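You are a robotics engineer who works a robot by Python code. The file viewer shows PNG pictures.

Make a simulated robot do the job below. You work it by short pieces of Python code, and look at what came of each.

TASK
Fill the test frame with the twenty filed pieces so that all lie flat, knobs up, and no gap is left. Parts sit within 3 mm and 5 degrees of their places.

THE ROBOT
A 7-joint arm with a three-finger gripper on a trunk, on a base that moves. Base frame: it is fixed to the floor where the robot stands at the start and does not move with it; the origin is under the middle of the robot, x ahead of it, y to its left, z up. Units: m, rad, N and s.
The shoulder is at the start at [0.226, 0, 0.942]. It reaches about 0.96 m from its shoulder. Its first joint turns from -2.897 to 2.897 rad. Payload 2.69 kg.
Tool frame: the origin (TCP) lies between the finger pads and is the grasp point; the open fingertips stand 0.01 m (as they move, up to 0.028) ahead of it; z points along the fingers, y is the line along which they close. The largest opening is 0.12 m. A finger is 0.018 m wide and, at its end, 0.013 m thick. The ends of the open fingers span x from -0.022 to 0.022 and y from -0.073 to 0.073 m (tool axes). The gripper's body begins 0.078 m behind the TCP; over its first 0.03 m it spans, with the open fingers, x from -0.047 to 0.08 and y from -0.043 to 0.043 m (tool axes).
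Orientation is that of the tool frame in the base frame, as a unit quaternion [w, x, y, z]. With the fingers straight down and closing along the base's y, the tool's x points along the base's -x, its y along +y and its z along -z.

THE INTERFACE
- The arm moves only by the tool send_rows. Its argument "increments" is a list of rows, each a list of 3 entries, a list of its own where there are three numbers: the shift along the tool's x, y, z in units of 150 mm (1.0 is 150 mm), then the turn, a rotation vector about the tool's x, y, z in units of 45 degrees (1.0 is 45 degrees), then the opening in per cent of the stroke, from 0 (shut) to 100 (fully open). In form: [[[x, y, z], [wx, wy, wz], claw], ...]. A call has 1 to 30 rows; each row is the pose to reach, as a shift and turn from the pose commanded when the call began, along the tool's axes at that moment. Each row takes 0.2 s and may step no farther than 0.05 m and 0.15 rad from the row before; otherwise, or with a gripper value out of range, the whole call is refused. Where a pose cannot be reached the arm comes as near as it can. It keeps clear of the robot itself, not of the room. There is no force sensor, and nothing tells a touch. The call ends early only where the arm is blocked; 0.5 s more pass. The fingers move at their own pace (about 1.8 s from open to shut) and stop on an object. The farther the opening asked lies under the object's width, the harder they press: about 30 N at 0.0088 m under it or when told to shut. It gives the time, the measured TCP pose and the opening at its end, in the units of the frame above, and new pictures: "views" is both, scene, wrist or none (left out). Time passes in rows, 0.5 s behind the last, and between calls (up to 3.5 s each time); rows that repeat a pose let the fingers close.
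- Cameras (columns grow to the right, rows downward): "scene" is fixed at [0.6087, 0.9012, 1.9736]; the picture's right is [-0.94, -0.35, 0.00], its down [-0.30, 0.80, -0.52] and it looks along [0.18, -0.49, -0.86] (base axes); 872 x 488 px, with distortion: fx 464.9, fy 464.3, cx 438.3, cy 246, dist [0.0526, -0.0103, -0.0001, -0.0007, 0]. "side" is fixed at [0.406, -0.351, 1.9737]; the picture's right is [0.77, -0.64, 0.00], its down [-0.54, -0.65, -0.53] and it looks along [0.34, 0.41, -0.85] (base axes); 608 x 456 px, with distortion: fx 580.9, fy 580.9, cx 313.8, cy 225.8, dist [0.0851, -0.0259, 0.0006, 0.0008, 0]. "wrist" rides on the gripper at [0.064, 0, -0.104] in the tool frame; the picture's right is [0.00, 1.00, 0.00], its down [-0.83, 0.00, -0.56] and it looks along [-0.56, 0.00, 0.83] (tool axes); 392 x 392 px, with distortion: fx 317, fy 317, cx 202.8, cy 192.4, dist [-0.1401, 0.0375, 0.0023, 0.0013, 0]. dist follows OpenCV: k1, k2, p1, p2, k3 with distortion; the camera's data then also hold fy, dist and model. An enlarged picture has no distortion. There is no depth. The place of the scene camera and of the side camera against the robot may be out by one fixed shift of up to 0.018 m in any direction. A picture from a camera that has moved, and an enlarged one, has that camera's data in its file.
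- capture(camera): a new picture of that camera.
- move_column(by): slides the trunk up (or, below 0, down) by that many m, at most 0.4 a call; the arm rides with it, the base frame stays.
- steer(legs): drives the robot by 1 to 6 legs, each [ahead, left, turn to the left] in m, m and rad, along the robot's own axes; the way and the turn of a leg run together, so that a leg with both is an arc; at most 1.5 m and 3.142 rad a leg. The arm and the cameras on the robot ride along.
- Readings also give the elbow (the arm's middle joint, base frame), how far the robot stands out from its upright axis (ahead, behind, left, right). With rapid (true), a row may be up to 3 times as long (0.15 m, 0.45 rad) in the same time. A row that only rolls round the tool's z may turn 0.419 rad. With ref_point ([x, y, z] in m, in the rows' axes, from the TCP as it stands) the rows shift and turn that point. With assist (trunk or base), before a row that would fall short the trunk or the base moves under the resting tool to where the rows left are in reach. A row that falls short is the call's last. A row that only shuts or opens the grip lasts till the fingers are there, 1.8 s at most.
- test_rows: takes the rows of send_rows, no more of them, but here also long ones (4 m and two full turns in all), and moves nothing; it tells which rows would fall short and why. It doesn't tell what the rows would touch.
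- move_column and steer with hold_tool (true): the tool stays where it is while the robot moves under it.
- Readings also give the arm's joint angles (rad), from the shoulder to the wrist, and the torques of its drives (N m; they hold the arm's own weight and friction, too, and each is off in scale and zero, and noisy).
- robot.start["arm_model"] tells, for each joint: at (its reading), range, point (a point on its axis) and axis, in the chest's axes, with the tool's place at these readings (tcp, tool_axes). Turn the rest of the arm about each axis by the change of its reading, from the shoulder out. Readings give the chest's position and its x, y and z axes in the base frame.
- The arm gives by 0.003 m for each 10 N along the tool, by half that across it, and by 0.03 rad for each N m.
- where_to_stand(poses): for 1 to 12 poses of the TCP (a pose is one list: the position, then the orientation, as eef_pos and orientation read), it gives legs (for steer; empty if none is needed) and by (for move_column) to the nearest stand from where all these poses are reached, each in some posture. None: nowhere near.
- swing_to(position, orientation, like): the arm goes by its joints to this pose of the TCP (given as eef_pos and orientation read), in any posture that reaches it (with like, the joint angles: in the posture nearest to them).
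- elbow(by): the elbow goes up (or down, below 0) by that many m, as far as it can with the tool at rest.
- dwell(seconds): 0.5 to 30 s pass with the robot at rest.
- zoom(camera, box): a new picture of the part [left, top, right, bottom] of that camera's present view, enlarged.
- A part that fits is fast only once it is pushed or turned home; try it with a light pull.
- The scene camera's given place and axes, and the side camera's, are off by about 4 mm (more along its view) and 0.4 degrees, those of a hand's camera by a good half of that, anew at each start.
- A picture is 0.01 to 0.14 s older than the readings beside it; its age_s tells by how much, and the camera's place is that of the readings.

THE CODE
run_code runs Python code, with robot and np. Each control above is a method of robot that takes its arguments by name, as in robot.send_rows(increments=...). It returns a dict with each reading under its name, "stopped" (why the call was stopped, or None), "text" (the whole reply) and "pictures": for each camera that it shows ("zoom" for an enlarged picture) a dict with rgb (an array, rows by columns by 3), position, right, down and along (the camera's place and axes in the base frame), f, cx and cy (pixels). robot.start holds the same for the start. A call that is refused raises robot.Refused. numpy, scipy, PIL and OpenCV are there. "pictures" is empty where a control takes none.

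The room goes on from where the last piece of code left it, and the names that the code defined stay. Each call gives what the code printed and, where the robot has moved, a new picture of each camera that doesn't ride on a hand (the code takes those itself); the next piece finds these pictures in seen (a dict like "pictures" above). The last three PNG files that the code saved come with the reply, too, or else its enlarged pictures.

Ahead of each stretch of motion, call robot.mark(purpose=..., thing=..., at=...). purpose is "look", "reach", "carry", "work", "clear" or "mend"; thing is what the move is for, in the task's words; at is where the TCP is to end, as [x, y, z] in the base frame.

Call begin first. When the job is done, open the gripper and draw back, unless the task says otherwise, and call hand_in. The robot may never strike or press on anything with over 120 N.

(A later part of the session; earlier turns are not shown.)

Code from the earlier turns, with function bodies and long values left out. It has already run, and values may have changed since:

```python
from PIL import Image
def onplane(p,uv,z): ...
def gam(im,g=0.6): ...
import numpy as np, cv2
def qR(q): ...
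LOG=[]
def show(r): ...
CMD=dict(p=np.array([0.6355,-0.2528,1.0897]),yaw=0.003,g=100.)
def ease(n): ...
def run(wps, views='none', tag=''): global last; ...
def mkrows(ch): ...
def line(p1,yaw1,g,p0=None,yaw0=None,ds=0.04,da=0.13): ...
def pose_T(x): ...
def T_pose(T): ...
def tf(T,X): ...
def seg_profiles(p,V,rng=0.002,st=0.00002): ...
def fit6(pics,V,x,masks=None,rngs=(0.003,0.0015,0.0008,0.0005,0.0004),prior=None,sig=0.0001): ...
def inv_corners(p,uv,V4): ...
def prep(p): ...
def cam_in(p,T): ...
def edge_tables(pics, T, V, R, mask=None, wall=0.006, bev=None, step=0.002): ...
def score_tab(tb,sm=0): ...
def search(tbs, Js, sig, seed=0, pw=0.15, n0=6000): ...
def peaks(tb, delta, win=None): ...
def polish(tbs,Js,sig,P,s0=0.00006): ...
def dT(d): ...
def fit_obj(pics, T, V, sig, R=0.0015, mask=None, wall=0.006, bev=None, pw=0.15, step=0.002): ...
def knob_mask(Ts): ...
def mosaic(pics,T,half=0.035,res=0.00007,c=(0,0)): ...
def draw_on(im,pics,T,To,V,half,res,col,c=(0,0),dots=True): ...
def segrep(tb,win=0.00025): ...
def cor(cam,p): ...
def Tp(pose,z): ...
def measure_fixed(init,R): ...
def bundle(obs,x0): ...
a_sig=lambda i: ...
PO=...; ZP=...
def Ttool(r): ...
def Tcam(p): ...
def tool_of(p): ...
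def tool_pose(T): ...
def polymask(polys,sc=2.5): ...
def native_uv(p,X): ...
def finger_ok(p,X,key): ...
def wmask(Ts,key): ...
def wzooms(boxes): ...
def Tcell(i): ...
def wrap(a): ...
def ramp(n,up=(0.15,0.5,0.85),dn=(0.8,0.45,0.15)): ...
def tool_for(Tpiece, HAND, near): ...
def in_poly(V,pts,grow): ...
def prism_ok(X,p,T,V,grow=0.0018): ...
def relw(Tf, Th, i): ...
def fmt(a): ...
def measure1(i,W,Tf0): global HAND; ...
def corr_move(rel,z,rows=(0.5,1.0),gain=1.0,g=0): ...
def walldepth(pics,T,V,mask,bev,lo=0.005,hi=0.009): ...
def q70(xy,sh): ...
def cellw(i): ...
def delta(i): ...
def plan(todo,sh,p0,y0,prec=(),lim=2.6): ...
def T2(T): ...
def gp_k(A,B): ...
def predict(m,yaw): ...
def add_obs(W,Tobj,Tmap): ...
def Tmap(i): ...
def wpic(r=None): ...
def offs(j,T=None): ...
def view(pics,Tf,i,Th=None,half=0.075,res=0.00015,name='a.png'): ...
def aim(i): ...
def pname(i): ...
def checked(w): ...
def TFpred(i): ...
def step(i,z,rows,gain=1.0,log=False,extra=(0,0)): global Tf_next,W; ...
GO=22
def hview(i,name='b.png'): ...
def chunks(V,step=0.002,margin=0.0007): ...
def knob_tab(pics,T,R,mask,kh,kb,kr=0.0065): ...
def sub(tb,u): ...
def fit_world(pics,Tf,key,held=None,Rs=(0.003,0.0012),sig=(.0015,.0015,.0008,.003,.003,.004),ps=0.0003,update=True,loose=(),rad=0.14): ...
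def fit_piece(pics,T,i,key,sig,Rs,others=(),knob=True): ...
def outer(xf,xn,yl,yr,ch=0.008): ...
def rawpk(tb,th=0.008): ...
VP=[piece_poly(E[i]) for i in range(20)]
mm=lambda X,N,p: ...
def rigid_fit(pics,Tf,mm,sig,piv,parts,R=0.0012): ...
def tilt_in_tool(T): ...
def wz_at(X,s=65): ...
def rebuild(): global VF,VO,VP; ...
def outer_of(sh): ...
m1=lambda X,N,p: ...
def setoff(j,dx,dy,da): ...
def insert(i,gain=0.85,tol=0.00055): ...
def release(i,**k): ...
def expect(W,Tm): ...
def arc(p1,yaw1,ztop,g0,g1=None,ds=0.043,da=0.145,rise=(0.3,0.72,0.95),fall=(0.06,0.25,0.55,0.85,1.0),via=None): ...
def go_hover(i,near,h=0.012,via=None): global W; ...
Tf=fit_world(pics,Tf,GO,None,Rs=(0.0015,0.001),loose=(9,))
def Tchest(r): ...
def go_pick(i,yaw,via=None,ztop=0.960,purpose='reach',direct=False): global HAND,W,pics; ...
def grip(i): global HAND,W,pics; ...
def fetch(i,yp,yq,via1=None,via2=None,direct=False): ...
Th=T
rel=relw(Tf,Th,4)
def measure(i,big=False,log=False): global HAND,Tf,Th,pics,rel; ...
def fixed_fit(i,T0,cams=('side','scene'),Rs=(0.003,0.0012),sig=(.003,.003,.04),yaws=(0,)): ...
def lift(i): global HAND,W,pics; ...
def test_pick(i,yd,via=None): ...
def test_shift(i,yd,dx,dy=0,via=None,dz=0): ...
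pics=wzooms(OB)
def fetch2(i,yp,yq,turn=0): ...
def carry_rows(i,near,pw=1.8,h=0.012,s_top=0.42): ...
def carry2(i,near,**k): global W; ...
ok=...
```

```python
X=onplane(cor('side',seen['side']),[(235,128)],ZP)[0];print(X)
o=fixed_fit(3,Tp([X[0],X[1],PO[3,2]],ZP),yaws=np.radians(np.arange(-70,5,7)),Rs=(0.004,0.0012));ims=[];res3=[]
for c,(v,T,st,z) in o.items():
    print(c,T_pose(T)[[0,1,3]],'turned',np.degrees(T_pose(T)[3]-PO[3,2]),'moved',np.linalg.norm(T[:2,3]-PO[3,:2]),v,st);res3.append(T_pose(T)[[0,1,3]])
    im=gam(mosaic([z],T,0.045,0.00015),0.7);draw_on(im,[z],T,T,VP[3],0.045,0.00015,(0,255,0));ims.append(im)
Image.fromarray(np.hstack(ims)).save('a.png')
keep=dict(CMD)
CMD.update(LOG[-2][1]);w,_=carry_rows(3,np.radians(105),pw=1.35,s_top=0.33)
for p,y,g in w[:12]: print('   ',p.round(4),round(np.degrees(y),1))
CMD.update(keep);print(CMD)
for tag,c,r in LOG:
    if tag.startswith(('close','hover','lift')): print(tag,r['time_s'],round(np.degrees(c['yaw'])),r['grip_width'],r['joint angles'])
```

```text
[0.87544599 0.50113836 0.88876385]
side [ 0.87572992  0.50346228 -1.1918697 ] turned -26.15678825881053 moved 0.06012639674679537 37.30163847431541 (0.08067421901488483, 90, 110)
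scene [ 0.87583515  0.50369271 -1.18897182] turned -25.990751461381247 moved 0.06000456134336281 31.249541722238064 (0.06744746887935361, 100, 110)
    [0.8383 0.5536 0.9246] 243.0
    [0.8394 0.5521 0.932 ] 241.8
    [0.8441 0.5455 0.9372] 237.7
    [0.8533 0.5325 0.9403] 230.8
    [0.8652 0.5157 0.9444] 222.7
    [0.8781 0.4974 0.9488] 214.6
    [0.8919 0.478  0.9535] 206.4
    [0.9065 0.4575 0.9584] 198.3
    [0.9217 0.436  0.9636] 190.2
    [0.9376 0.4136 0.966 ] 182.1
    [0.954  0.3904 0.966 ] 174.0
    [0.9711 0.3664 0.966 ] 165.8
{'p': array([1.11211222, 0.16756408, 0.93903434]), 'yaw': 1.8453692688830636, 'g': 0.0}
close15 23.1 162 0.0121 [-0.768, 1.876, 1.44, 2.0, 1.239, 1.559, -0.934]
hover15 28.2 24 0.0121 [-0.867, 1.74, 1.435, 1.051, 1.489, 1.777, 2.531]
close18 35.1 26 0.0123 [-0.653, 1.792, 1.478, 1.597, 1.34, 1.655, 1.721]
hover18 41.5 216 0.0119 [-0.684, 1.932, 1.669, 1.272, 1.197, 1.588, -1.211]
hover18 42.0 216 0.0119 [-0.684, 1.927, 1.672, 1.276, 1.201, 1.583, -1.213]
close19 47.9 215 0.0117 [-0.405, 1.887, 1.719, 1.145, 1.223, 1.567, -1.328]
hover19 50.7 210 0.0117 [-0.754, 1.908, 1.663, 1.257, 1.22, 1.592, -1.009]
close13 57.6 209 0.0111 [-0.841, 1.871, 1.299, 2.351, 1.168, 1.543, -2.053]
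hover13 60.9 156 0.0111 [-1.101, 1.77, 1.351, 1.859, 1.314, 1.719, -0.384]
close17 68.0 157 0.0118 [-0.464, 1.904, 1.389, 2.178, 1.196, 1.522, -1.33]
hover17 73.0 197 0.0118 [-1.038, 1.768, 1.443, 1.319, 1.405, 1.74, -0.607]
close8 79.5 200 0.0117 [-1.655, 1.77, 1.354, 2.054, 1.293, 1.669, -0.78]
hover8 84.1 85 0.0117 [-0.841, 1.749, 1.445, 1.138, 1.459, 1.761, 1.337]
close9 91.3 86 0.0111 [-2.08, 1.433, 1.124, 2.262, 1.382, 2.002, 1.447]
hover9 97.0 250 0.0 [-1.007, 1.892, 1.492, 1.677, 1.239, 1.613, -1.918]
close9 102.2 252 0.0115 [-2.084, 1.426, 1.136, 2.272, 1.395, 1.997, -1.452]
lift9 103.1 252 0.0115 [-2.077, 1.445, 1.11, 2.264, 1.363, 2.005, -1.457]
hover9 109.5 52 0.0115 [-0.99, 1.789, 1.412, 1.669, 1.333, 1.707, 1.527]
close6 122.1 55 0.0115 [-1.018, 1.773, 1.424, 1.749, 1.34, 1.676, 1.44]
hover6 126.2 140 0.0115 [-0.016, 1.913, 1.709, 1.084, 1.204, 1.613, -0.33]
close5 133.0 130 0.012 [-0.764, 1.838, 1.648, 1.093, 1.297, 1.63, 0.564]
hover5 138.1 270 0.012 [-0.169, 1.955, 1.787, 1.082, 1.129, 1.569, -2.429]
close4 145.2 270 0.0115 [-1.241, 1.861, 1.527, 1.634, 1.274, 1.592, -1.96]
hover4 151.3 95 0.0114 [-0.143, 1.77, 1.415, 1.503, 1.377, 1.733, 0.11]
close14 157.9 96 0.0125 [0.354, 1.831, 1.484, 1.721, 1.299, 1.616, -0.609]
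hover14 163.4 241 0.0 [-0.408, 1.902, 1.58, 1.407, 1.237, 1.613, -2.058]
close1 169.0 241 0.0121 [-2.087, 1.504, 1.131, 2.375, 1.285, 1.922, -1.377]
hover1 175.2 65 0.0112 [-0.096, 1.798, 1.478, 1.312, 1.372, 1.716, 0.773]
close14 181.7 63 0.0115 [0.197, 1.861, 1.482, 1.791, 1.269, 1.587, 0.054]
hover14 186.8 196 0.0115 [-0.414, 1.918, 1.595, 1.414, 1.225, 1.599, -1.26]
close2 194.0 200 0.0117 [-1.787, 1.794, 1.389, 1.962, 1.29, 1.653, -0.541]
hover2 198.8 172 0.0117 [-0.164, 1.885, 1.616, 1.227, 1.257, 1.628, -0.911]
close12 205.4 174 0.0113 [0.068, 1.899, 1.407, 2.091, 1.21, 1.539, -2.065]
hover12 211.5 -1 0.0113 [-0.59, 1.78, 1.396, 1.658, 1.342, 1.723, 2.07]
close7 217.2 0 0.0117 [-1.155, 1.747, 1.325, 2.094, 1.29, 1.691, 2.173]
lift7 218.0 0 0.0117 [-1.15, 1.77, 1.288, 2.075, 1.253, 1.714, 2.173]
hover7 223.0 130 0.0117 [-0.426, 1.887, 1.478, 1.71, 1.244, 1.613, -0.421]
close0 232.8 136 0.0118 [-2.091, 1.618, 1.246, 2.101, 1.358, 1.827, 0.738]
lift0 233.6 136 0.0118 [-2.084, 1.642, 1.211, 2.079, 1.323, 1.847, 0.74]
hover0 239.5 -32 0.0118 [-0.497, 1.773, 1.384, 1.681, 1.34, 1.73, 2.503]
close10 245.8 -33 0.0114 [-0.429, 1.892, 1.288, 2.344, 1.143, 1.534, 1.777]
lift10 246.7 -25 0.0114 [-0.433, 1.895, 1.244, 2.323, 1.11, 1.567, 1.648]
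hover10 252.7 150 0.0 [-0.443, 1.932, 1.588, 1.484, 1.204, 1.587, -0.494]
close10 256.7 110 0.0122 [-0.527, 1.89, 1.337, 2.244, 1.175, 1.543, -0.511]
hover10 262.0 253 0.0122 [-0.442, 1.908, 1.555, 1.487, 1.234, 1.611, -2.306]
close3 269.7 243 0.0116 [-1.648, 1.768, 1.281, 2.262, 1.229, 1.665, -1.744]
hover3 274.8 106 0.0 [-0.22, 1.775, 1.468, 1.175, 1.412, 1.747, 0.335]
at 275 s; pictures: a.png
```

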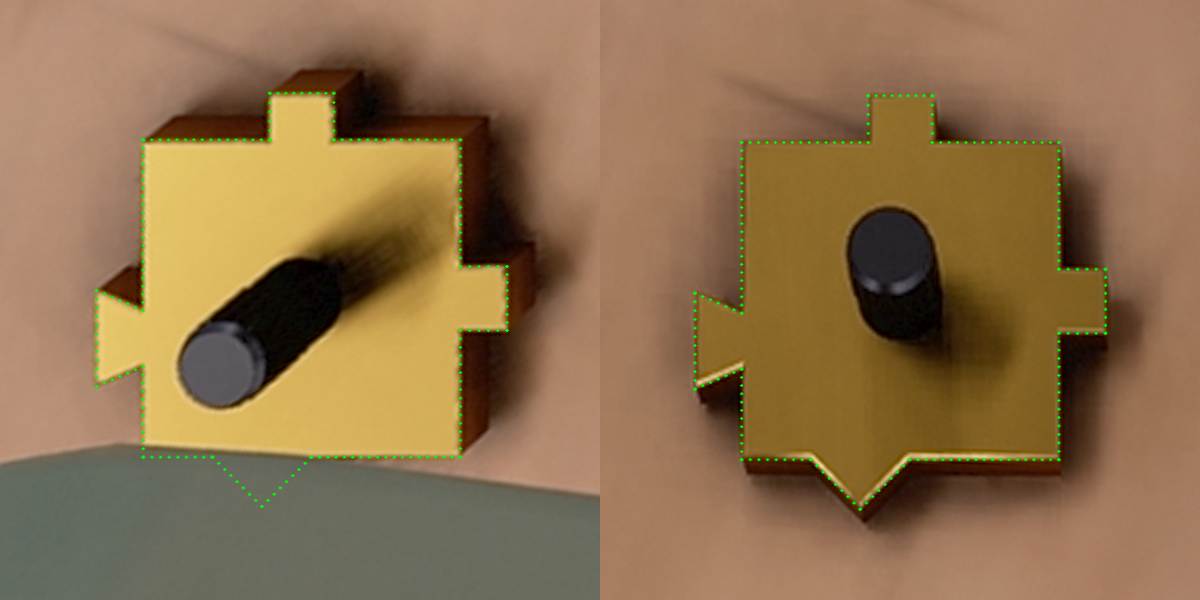

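```python
PO[3]=np.mean(res3,axis=0);print(PO[3],np.degrees(delta(3)))
print(test_pick(3,150))
ok=go_pick(3,np.radians(150),purpose='mend')
if ok: ok=grip(3)
if ok: carry2(3,np.radians(39),pw=1.3,s_top=0.3)
else: print('CHECK');hview(3)
```

```text
[ 0.87578253  0.5035775  -1.19042076] -111.42167094746905
(17, 'every row is in reach')
{'time_s': 278.7, 'eef_pos': [0.8743, 0.5066, 0.9195], 'orientation': [0.003, 0.966, -0.26, 0.0], 'grip_width': 0.026, 'joint angles': [-1.47, 1.794, 1.306, 2.225, 1.229, 1.635, -0.257], 'elbow': [0.5988, 0.7341, 1.1202], 'robot x, y, heading': [0.3056, 0.3886, 0.016], 'chest position': [0.4327, 0.3895, 1.0301], 'stands out': [0.65, 0.306, 0.417, 0.306], 'stopped': None}
  map error [-2.31  3.13 -0.83] -0.1 expected [-3.09  2.37  0.31] -0.09
  knob off middle [ 0.3  -1.05  1.15] (0.020540038571276266, 152, 87)
  grip 0.0121 in hand [-1.6   0.39 31.86] turned xyz mm [ 0.65 -0.81  0.19] yaw 0.23 tilt [-0.19 -0.03] deg (0.0184487889625449, 142, 82)
{'time_s': 284.3, 'eef_pos': [1.1126, 0.1674, 0.939], 'orientation': [0.0, -0.328, 0.945, -0.004], 'grip_width': 0.0121, 'joint angles': [-0.225, 1.766, 1.45, 1.183, 1.429, 1.749, 1.504], 'elbow': [0.8864, 0.4413, 1.1028], 'robot x, y, heading': [0.3056, 0.3886, 0.016], 'chest position': [0.4328, 0.3895, 1.03], 'stands out': [0.853, 0.306, 0.306, 0.306], 'stopped': None}
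  hand change xyz mm [0.04 0.03 0.04] yaw 0.03 tilt [-0.02 -0.06] deg (0.01997953250815967, 142, 82)
  world [3.90e-02 7.56e+02 7.98e+02] sd mm [0.07 0.06 0.06] frame pts 51 0:a32[-0.13, -0.89, 0.1] 2:k32a68[-0.33, -0.13, -0.3] 5:a31[0.35, -0.42, -0.1] 6:k15a40[-0.21, -0.24, 0.0] 7:e18a11[0.16, -0.43, -0.1] 8:a12[0.39, 0.24, 0.1] 9:k4e18a24[-0.11, 0.34, 0.0] 10:k32e22a58[-0.15, 0.01, 0.2] 12:a37[0.41, -0.17, 1.1] 14:a29[0.45, 0.02, 0.2] 17:k20a30[0.39, -0.06, -0.1] 18:a40[-0.2, -0.06, -0.2] 19:k32a65[0.05, -0.26, -1.0]
  map error [ 1.37  2.21 -0.34] 0.03 expected [ 0.5   2.52 -0.64] -0.04
  rel xyz mm [-0.87  0.22 11.74] yaw -0.04 tilt [-0.58  0.04] deg aim [ 0.05 -0.11] torques [0.07, 15.83, -9.37, -1.81, -0.03, 0.17, 0.05]
at 284 s; pictures: scene, side, a.png
```

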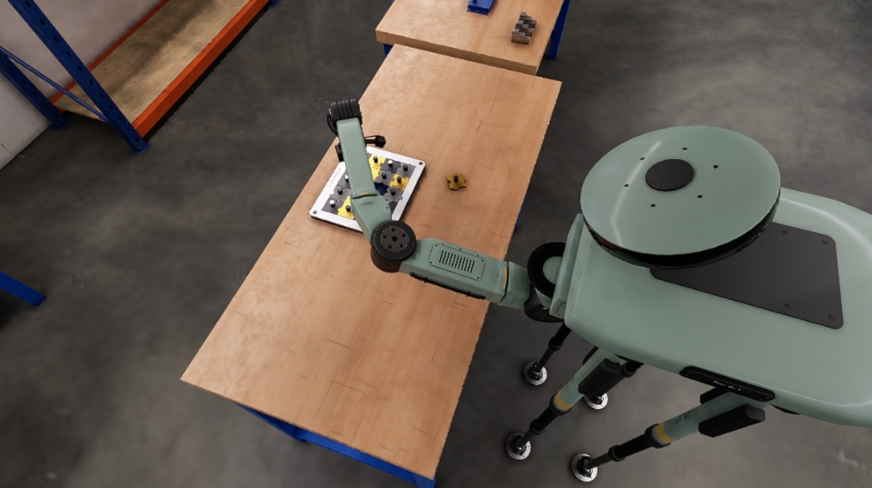

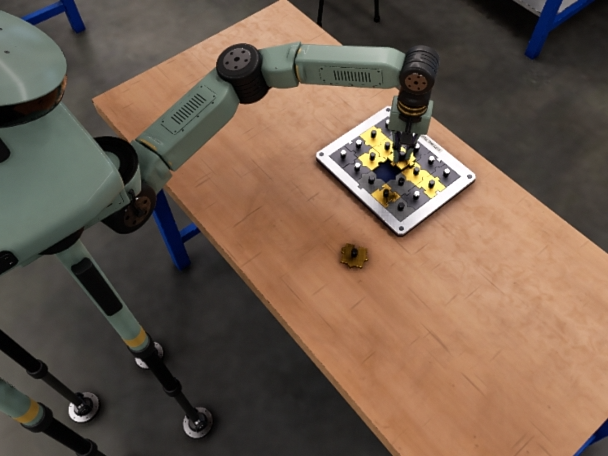

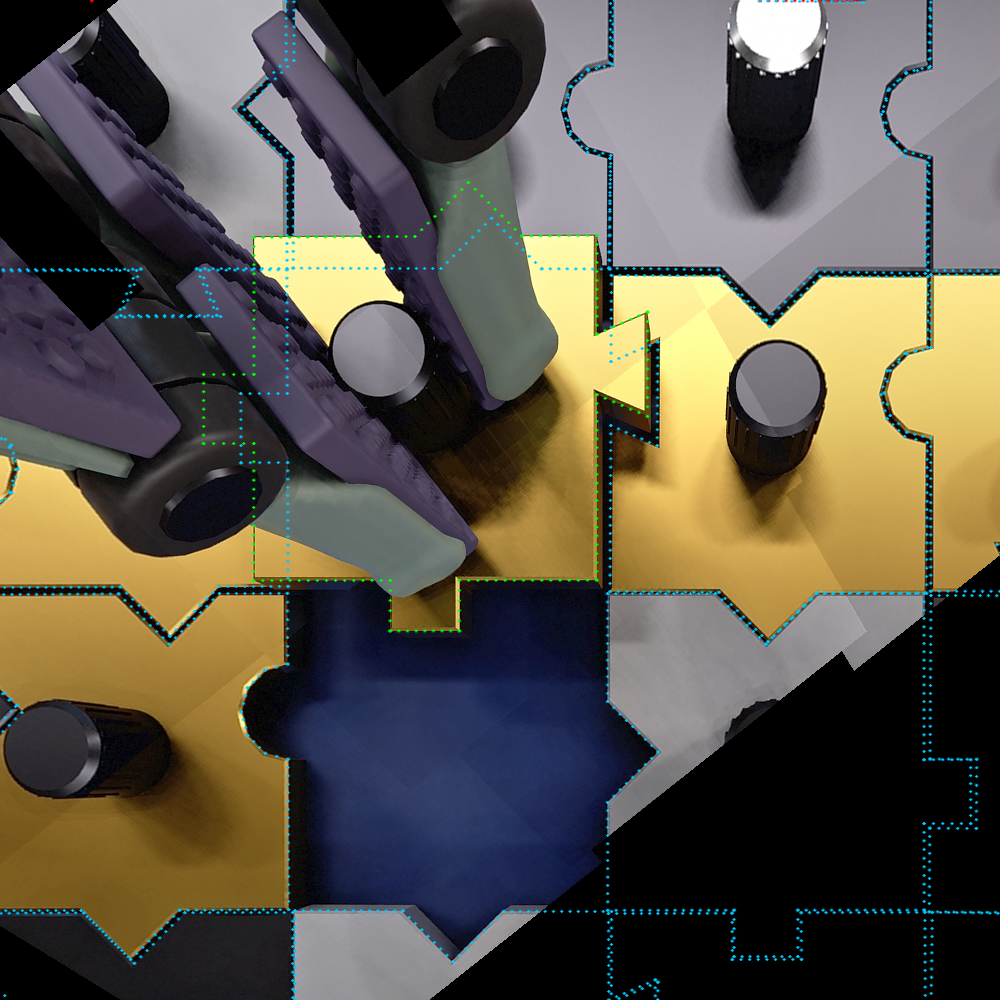

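```python
step(3,0.0014,(0.1,0.35,0.6,0.85,1.0),gain=0.85,extra=(0,0.0002));view(pics,Tf,3,Th)
```

```text
hand change xyz mm [-0.01 -0.01  0.14] yaw -0.27 tilt [ 0.27 -0.11] deg (0.027946969585071254, 141, 82)
  world [3.60e-02 6.90e+02 7.32e+02] sd mm [0.07 0.07 0.06] frame pts 41 0:a19[-0.03, -0.86, 0.1] 2:k32a67[-0.22, -0.47, -0.4] 5:a38[0.43, -0.47, -0.1] 6:k10a34[-0.22, -0.23, -0.0] 7:e18a9[0.22, -0.4, -0.1] 8:a20[0.42, 0.23, 0.1] 9:e18a24[-0.15, 0.29, -0.3] 10:k32e22a42[-0.09, 0.01, 0.2] 12:a30[0.44, -0.2, 1.0] 14:a32[0.48, 0.02, 0.2] 17:k14a30[0.44, -0.05, -0.1] 18:a34[-0.28, -0.35, -0.6] 19:k32a62[0.06, -0.23, -1.0]
  rel xyz mm [ 0.56 -0.68  1.82] yaw -0.34 tilt [-0.81  0.2 ] deg aim [ 0.08 -0.11] torques [-0.64, 16.07, -9.92, -1.63, 0.12, -0.06, 0.03]
  asked [  0.78  -0.07 -10.34] got [ 1.43 -0.9  -9.91]
at 286 s; pictures: scene, side, a.png
```

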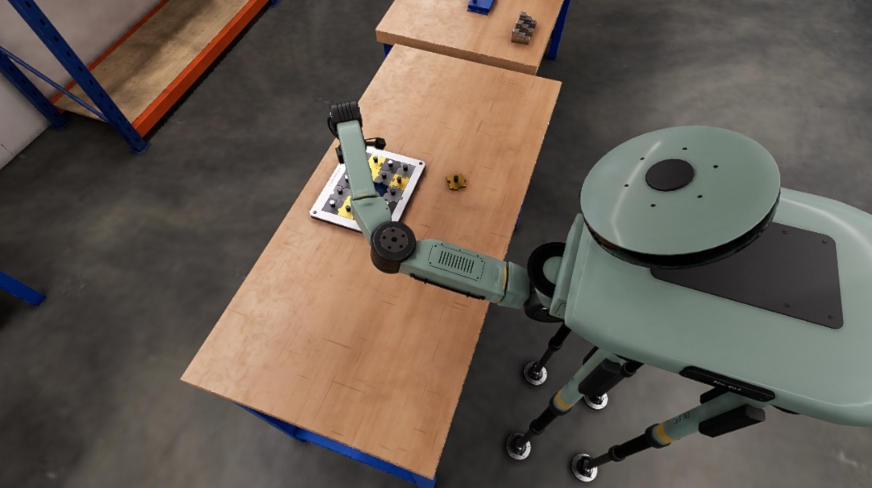

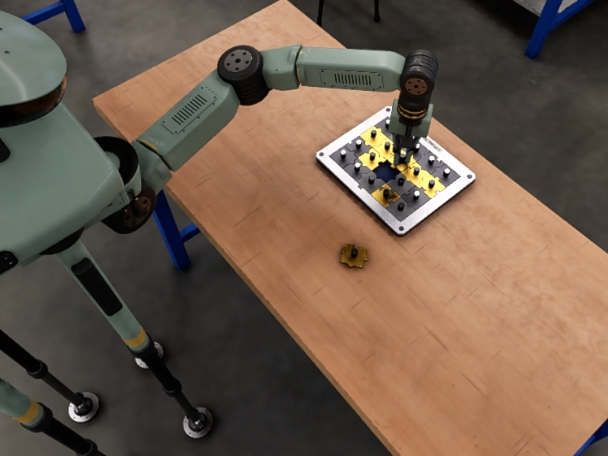

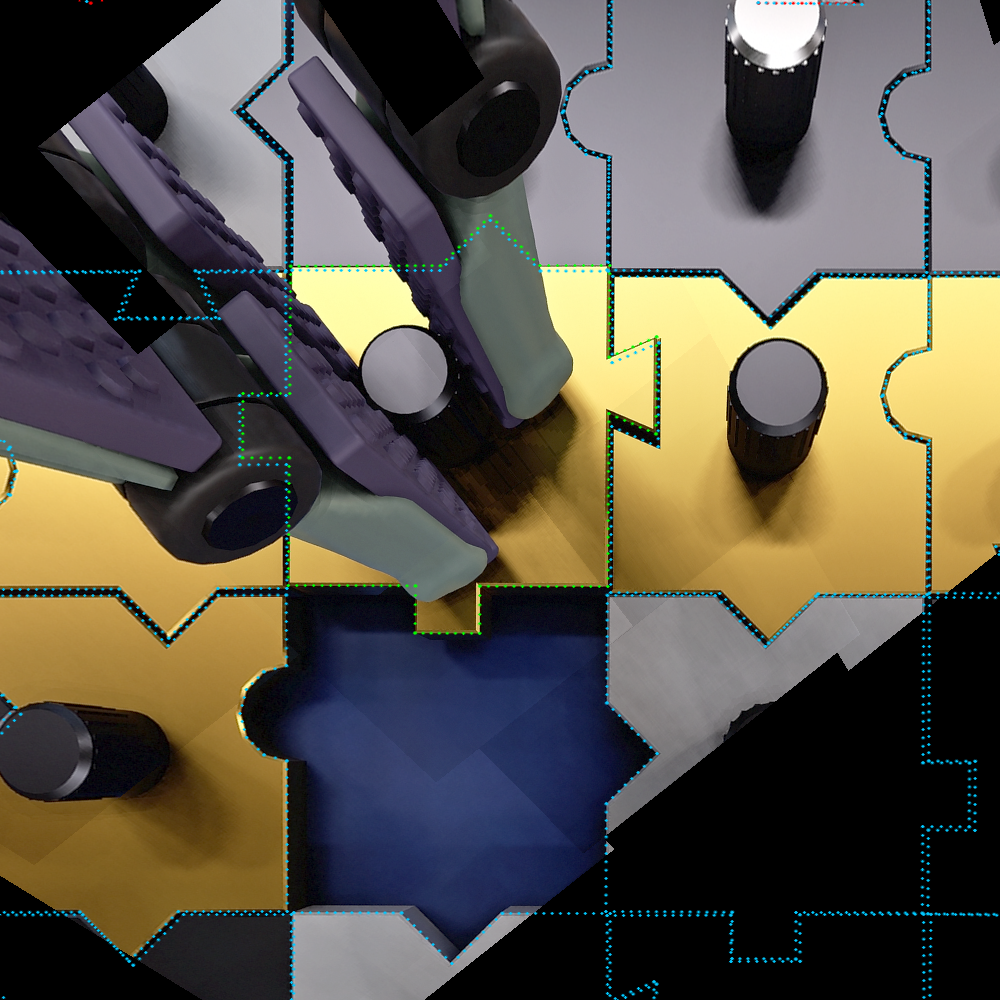

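```python
release(3,gain=0.8);view(pics,Tf,3)
```

```text
world [3.20e-02 8.06e+02 7.23e+02] sd mm [0.07 0.07 0.05] frame pts 27 0:a19[-0.08, -0.76, 0.1] 2:k32a89[-0.18, -0.5, -0.4] 3:k32e16a39[0.61, -0.33, -0.6] 5:a33[0.45, -0.44, -0.0] 6:a33[-0.25, -0.25, -0.1] 7:e16a8[0.22, -0.52, -0.1] 8:a28[0.38, 0.2, 0.2] 9:e18a23[-0.12, 0.21, -0.2] 10:k32e20a24[-0.11, -0.07, 0.2] 12:a30[0.38, -0.16, 1.0] 14:a19[0.44, 0.03, 0.1] 17:a24[0.38, -0.09, -0.1] 18:a33[-0.34, -0.36, -0.6] 19:k32a44[0.05, -0.24, -1.0]
  free xyz mm [ 0.63 -0.34 -0.11] yaw -0.65 tilt [-0.14  0.11] deg (0.021708729613163405, 155, 87)
  kept [0.61, -0.34, -0.6] (0.023200534012974276, 155, 87)
at 286 s; pictures: scene, side, a.png
```

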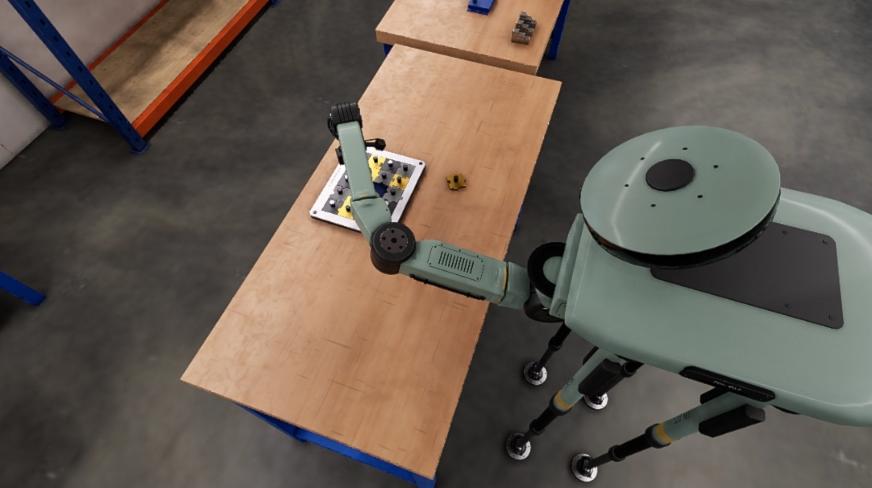

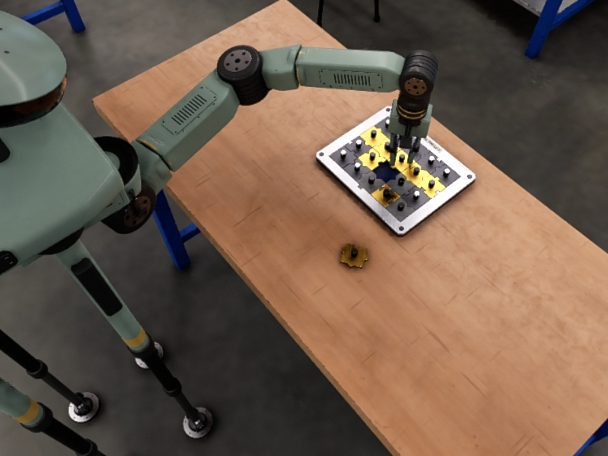

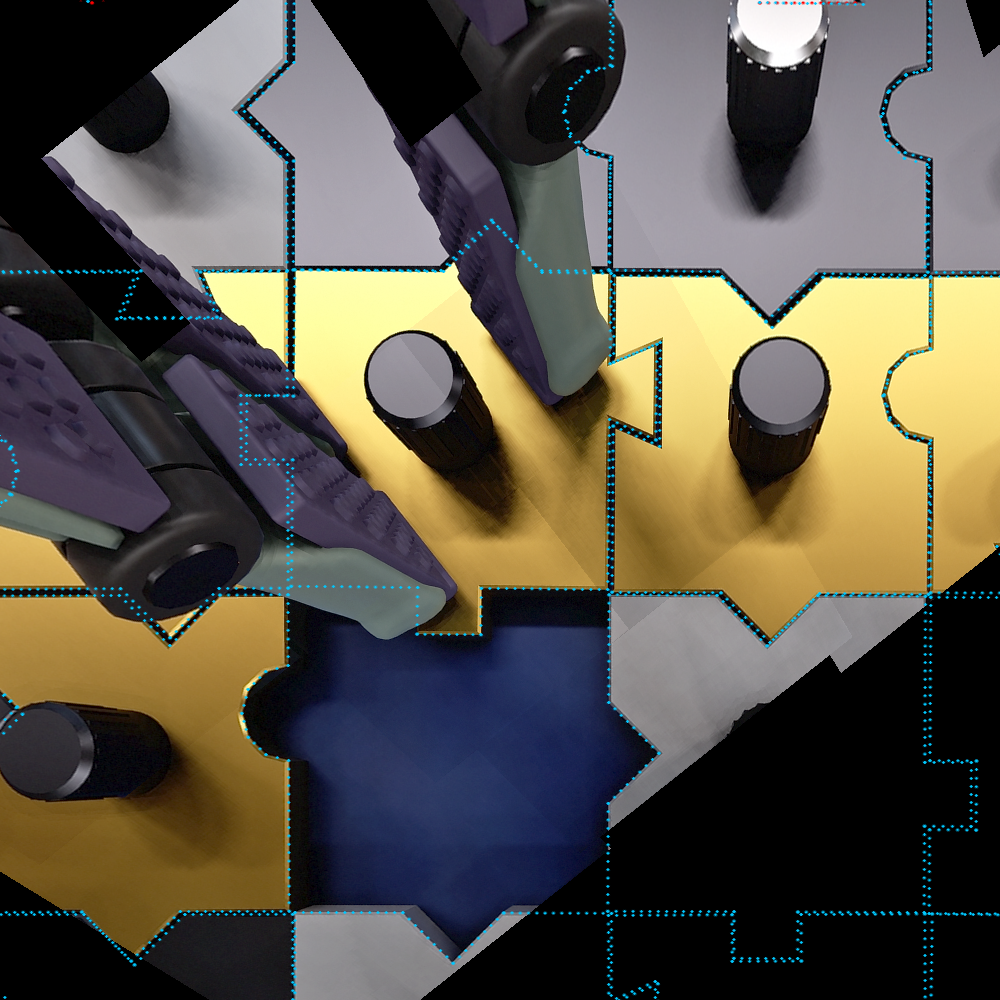

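```python
print(test_pick(11,55))
ok=go_pick(11,np.radians(55))
if ok: ok=grip(11)
if ok: carry2(11,np.radians(23),pw=1.5,s_top=0.42)
else: print('CHECK');hview(11)
```

```text
(14, 'every row is in reach')
{'time_s': 289.4, 'eef_pos': [0.862, 0.0546, 0.9192], 'orientation': [-0.002, -0.46, 0.888, -0.003], 'grip_width': 0.0262, 'joint angles': [-0.157, 1.815, 1.424, 1.857, 1.293, 1.632, 0.469], 'elbow': [0.88, 0.4156, 1.1212], 'robot x, y, heading': [0.3056, 0.3886, 0.016], 'chest position': [0.4326, 0.3893, 1.0281], 'stands out': [0.643, 0.306, 0.306, 0.418], 'stopped': None}
  map error [ 0.61  2.24 -1.77] 0.22 expected [-0.29  3.41 -1.54] -0.09
  knob off middle [ 0.44 -1.4   0.23] (0.019679494975005006, 129, 73)
  grip 0.0111 in hand [-2.15  0.56 30.29] turned xyz mm [0.06 1.71 0.84] yaw -0.19 tilt [-0.4  0.1] deg (0.023455678248696005, 122, 70)
{'time_s': 293.6, 'eef_pos': [1.0647, 0.1663, 0.9373], 'orientation': [-0.003, -0.196, 0.981, 0.0], 'grip_width': 0.0111, 'joint angles': [-0.305, 1.782, 1.445, 1.398, 1.377, 1.731, 1.639], 'elbow': [0.8779, 0.4665, 1.1093], 'robot x, y, heading': [0.3056, 0.3886, 0.016], 'chest position': [0.4322, 0.3903, 1.0296], 'stands out': [0.806, 0.306, 0.306, 0.306], 'stopped': None}
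  hand change xyz mm [-0.01  0.    0.02] yaw -0.10 tilt [-0.04  0.01] deg (0.02597905855686542, 124, 70)
  world [3.50e-02 9.59e+02 9.83e+02] sd mm [0.03 0.07 0.05] frame pts 52 0:k32a60[-0.2, -0.73, 0.1] 1:k8a61[-0.48, -0.12, -0.4] 2:k32a60[-0.16, -0.46, -0.3] 3:k4a21[0.65, -0.36, -0.8] 4:a19[-0.36, -0.1, -0.4] 5:a6[0.36, -0.46, -0.2] 6:a59[-0.14, -0.18, -0.0] 7:k32e18a44[0.14, -0.48, -0.1] 9:k32a77[-0.15, 0.18, -0.2] 10:k15a40[-0.24, -0.05, 0.3] 12:k32a53[0.17, 0.04, 1.4] 13:k15a58[-0.05, -0.19, 0.2] 14:a15[0.43, 0.09, 0.2] 16:a31[-0.25, 0.14, -0.2] 17:a17[0.23, -0.05, -0.0] 18:a37[-0.06, -0.23, -0.8] 19:k15a34[0.11, -0.18, -1.0] 8:a4[0.34, 0.3, 0.2]
  map error [ 0.74  1.93 -0.02] -0.22 expected [ 1.1   1.85 -0.6 ] -0.04
  rel xyz mm [ 0.57 -0.23 11.44] yaw 0.08 tilt [-0.25  0.48] deg aim [ 0.14 -0.09] torques [-0.2, 15.47, -10.28, -1.46, 0.13, -0.01, -0.13]
at 294 s; pictures: scene, side, a.png
```

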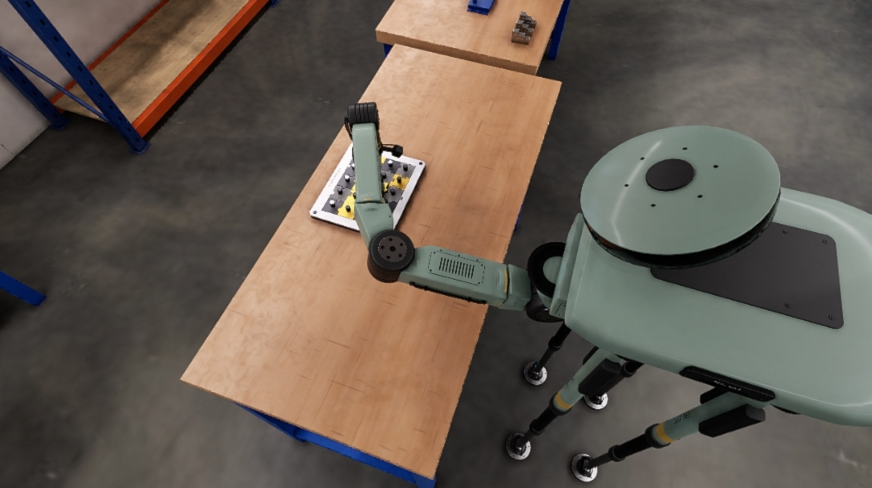

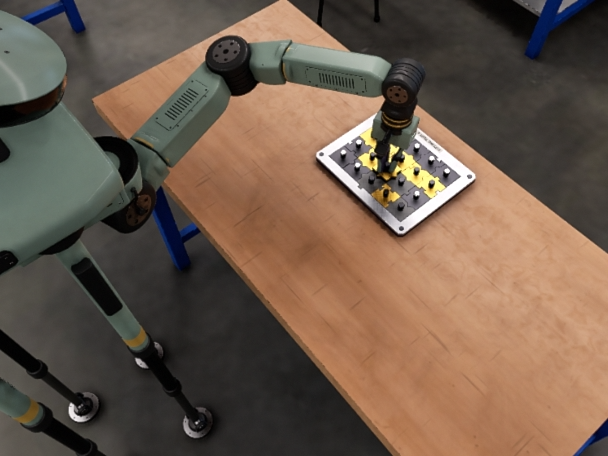

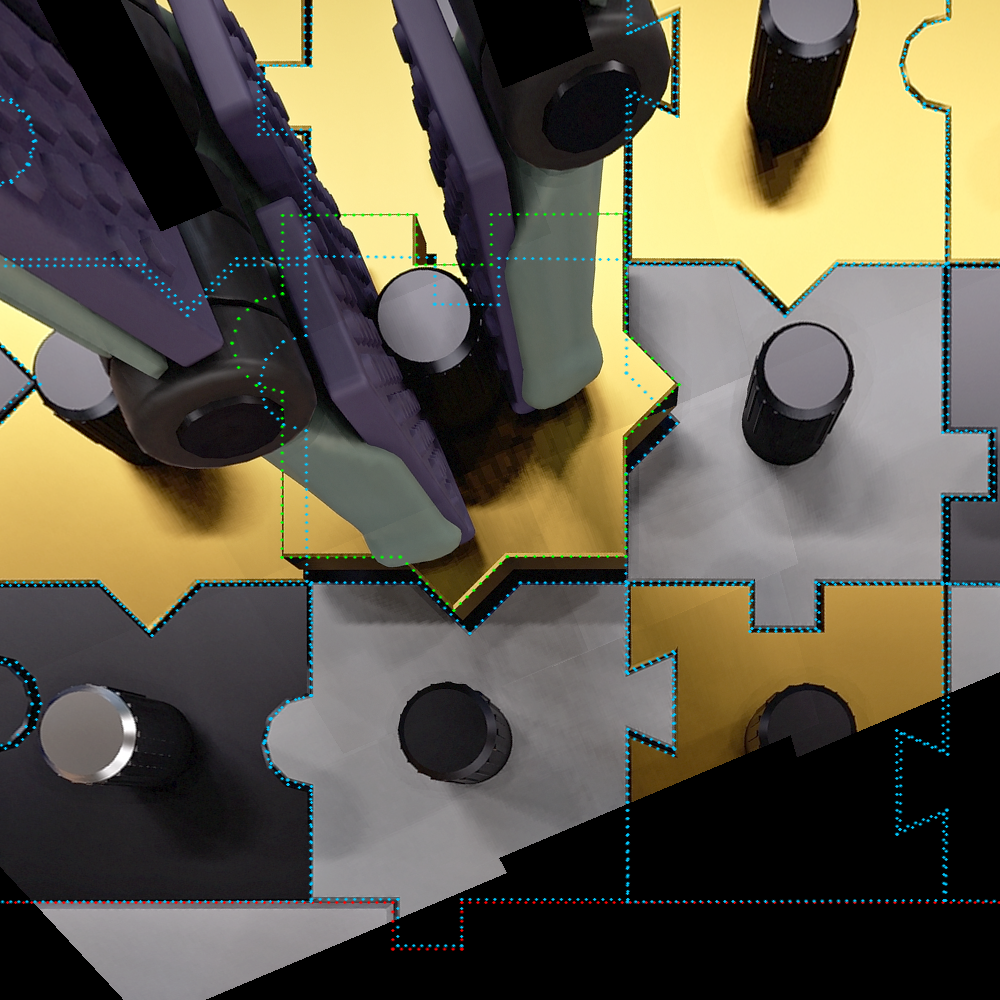

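```python
step(11,0.0014,(0.12,0.35,0.6,0.85,1.0),gain=0.85,extra=(0,0.0003));view(pics,Tf,11,Th)
```

```text
hand change xyz mm [-0.    0.02  0.01] yaw -0.06 tilt [0.03 0.04] deg (0.021109540603250477, 119, 70)
  world [3.60e-02 8.58e+02 8.47e+02] sd mm [0.03 0.07 0.05] frame pts 29 0:k32a54[-0.18, -0.65, -0.2] 1:a52[-0.48, -0.12, -0.3] 2:k32a63[-0.15, -0.41, -0.3] 3:k9a17[0.57, -0.25, -0.5] 4:a18[-0.39, -0.07, -0.4] 6:a46[-0.14, -0.21, -0.1] 7:k32a45[0.01, -0.33, -0.0] 9:k32a75[-0.14, 0.1, -0.1] 10:k15a37[-0.21, -0.0, 0.3] 12:k29a47[0.17, 0.05, 1.4] 13:k16a59[-0.07, -0.11, 0.4] 14:a8[0.42, 0.11, 0.2] 16:a24[-0.18, 0.15, -0.2] 17:a17[0.25, -0.08, -0.0] 18:a30[-0.24, -0.06, -0.2] 19:a29[-0.19, -0.28, -1.1]
  rel xyz mm [-0.06 -0.26  1.42] yaw 0.01 tilt [-0.23  0.51] deg aim [ 0.14 -0.07] torques [-0.5, 15.65, -11.09, -1.77, -0.01, 0.02, -0.06]
  asked [ -0.37   0.42 -10.04] got [ -0.63  -0.03 -10.02]
at 295 s; pictures: scene, side, a.png
```

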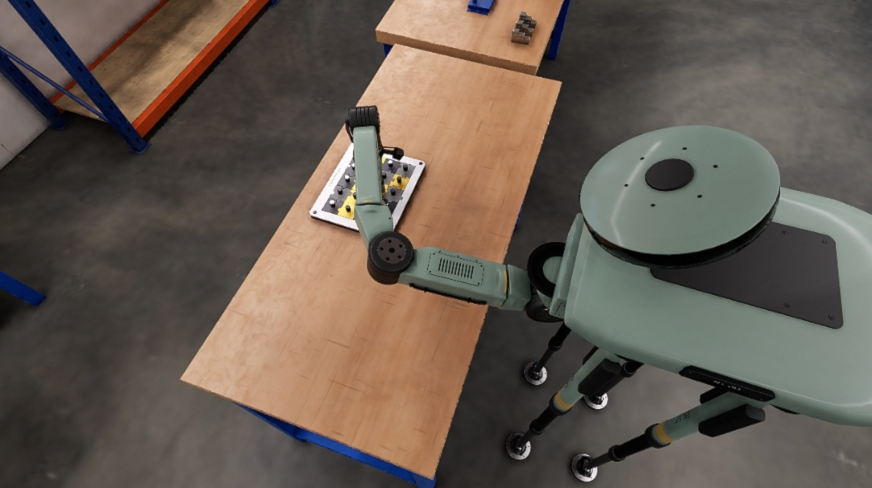

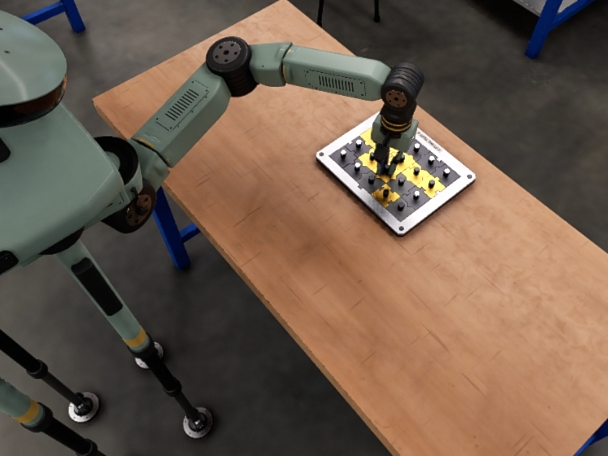

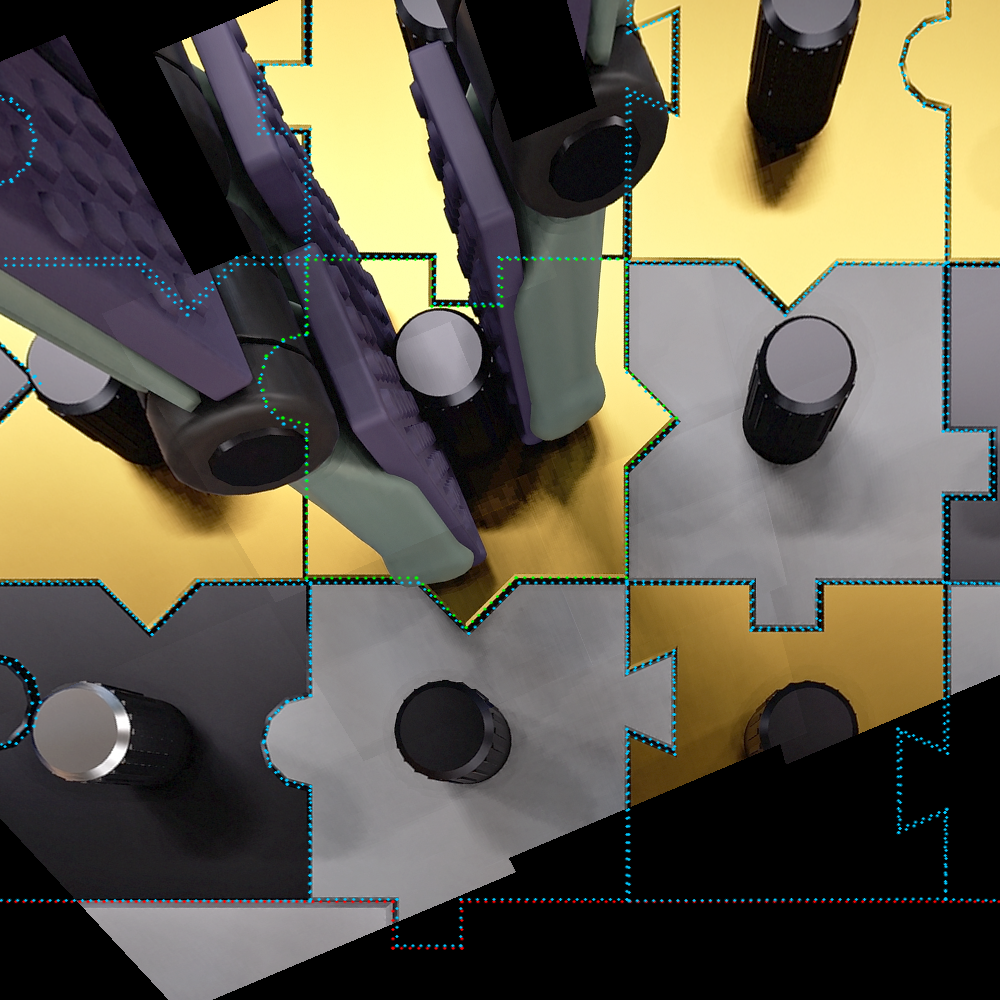

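```python
release(11,gain=0.5);view(pics,Tf,11)
```

```text
world [3.400e-02 1.029e+03 9.040e+02] sd mm [0.04 0.06 0.05] frame pts 27 0:k32a53[-0.22, -0.61, -0.1] 1:a52[-0.65, -0.1, -0.2] 2:k32a42[-0.19, -0.38, -0.3] 3:k12a39[0.55, -0.22, -0.4] 4:a19[-0.35, -0.07, -0.4] 6:a47[-0.15, -0.1, 0.0] 7:k32a59[-0.33, -0.36, 0.0] 9:k32a83[-0.34, -0.1, 0.3] 10:a33[-0.32, -0.01, 0.2] 11:k32a41[-0.69, -0.3, 0.0] 12:k28a31[0.24, -0.01, 1.1] 13:k18a60[0.01, -0.15, 0.4] 14:a22[0.37, 0.12, 0.2] 16:a24[-0.22, 0.14, -0.2] 17:a4[0.21, -0.06, 0.0] 18:a28[-0.13, -0.28, -0.7] 19:a22[-0.33, -0.13, -1.1]
  free xyz mm [-0.73 -0.29  0.02] yaw 0.03 tilt [0.   0.16] deg (0.02739435031439052, 132, 73)
  kept [-0.71, -0.3, 0.0] (0.027838302549588325, 132, 73)
at 296 s; pictures: scene, side, a.png
```

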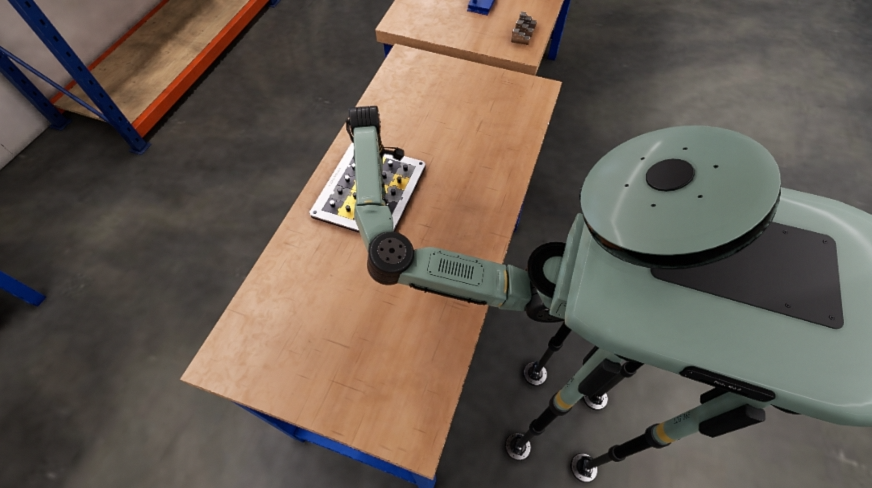

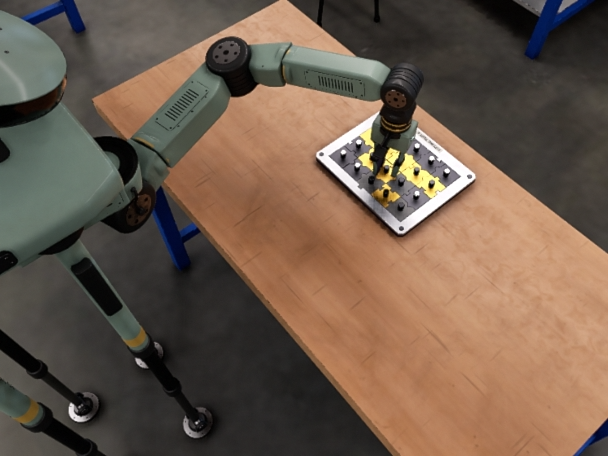

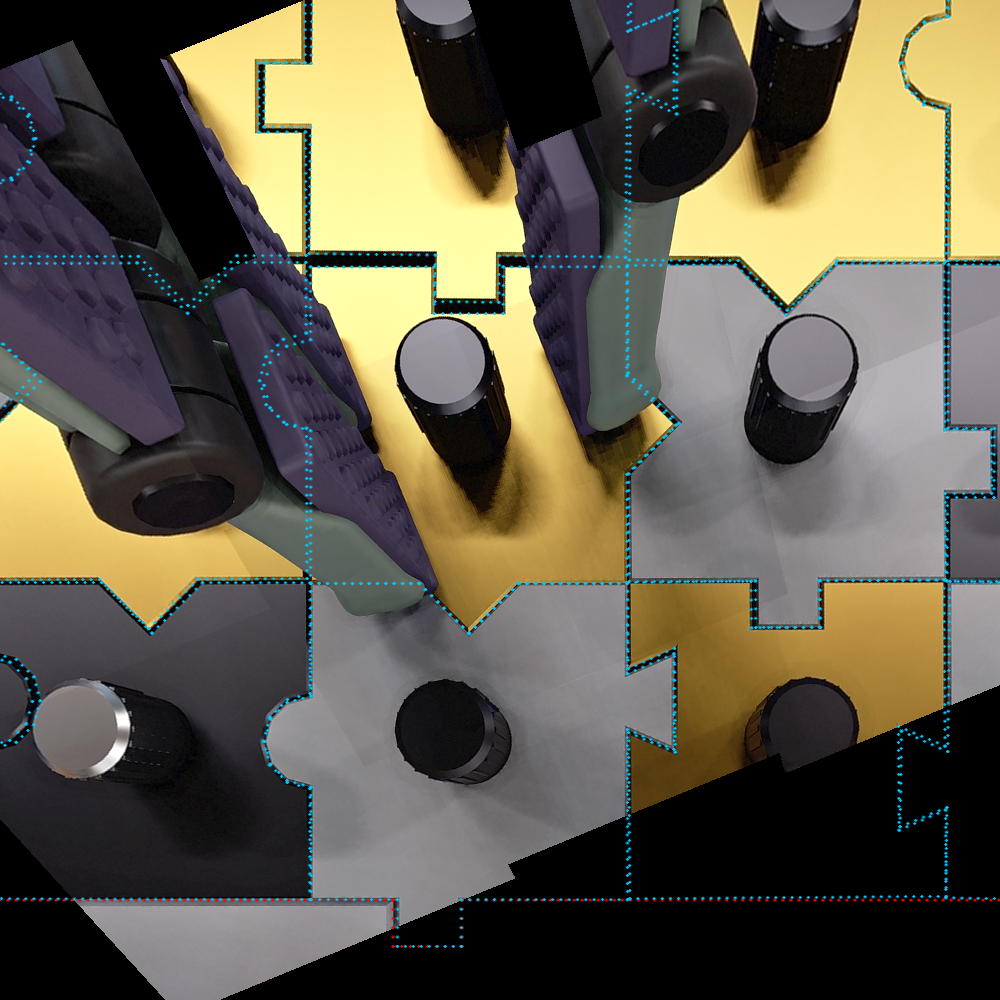

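```python
p0=CMD['p'].copy();y0=CMD['yaw'];pe=np.array([0.84,0.185,1.03]);ye=np.radians(2)
w=[(np.r_[p0[:2],z],y0,GO) for z in (0.938,0.957)]
ss=[0.03,0.12,0.27,0.44,0.61,0.77,0.9,0.975,1.0];zz=[0.976,0.992,1.004,1.013,1.020,1.025,1.028,1.03,1.03]
for k,(s,z) in enumerate(zip(ss,zz)):
    w.append((np.r_[p0[:2]+(pe[:2]-p0[:2])*s,z],y0+(ye-y0)*s,100))
checked(w)
robot.mark(purpose='clear',thing='test frame with the twenty filed pieces',at=pe.tolist())
r=run(w,views='wrist',tag='end');show(r);W=wpic(r)
zs=robot.zoom(camera='side',box=[305,100,490,240])['pictures']['zoom'];Image.fromarray(gam(zs['rgb'],0.8)).resize((1216,912),Image.BICUBIC).save('a.png')
zc=robot.zoom(camera='scene',box=[275,138,461,243])['pictures']['zoom'];Image.fromarray(gam(zc['rgb'],0.8)).resize((1308,732),Image.BICUBIC).save('b.png')
Image.fromarray(gam(W['rgb'],0.8)).resize((980,980),Image.BICUBIC).save('w.png')
```

```text
{'time_s': 298.4, 'eef_pos': [0.8395, 0.1859, 1.0304], 'orientation': [0.0, -0.018, 1.0, -0.004], 'grip_width': 0.1195, 'joint angles': [-0.515, 1.894, 1.091, 2.04, 1.052, 1.813, 1.447], 'elbow': [0.8372, 0.5349, 1.1595], 'robot x, y, heading': [0.3056, 0.3886, 0.016], 'chest position': [0.432, 0.3903, 1.0297], 'stands out': [0.613, 0.306, 0.306, 0.306], 'stopped': None}
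at 298 s; pictures: scene, side, a.png, b.png, w.png
```

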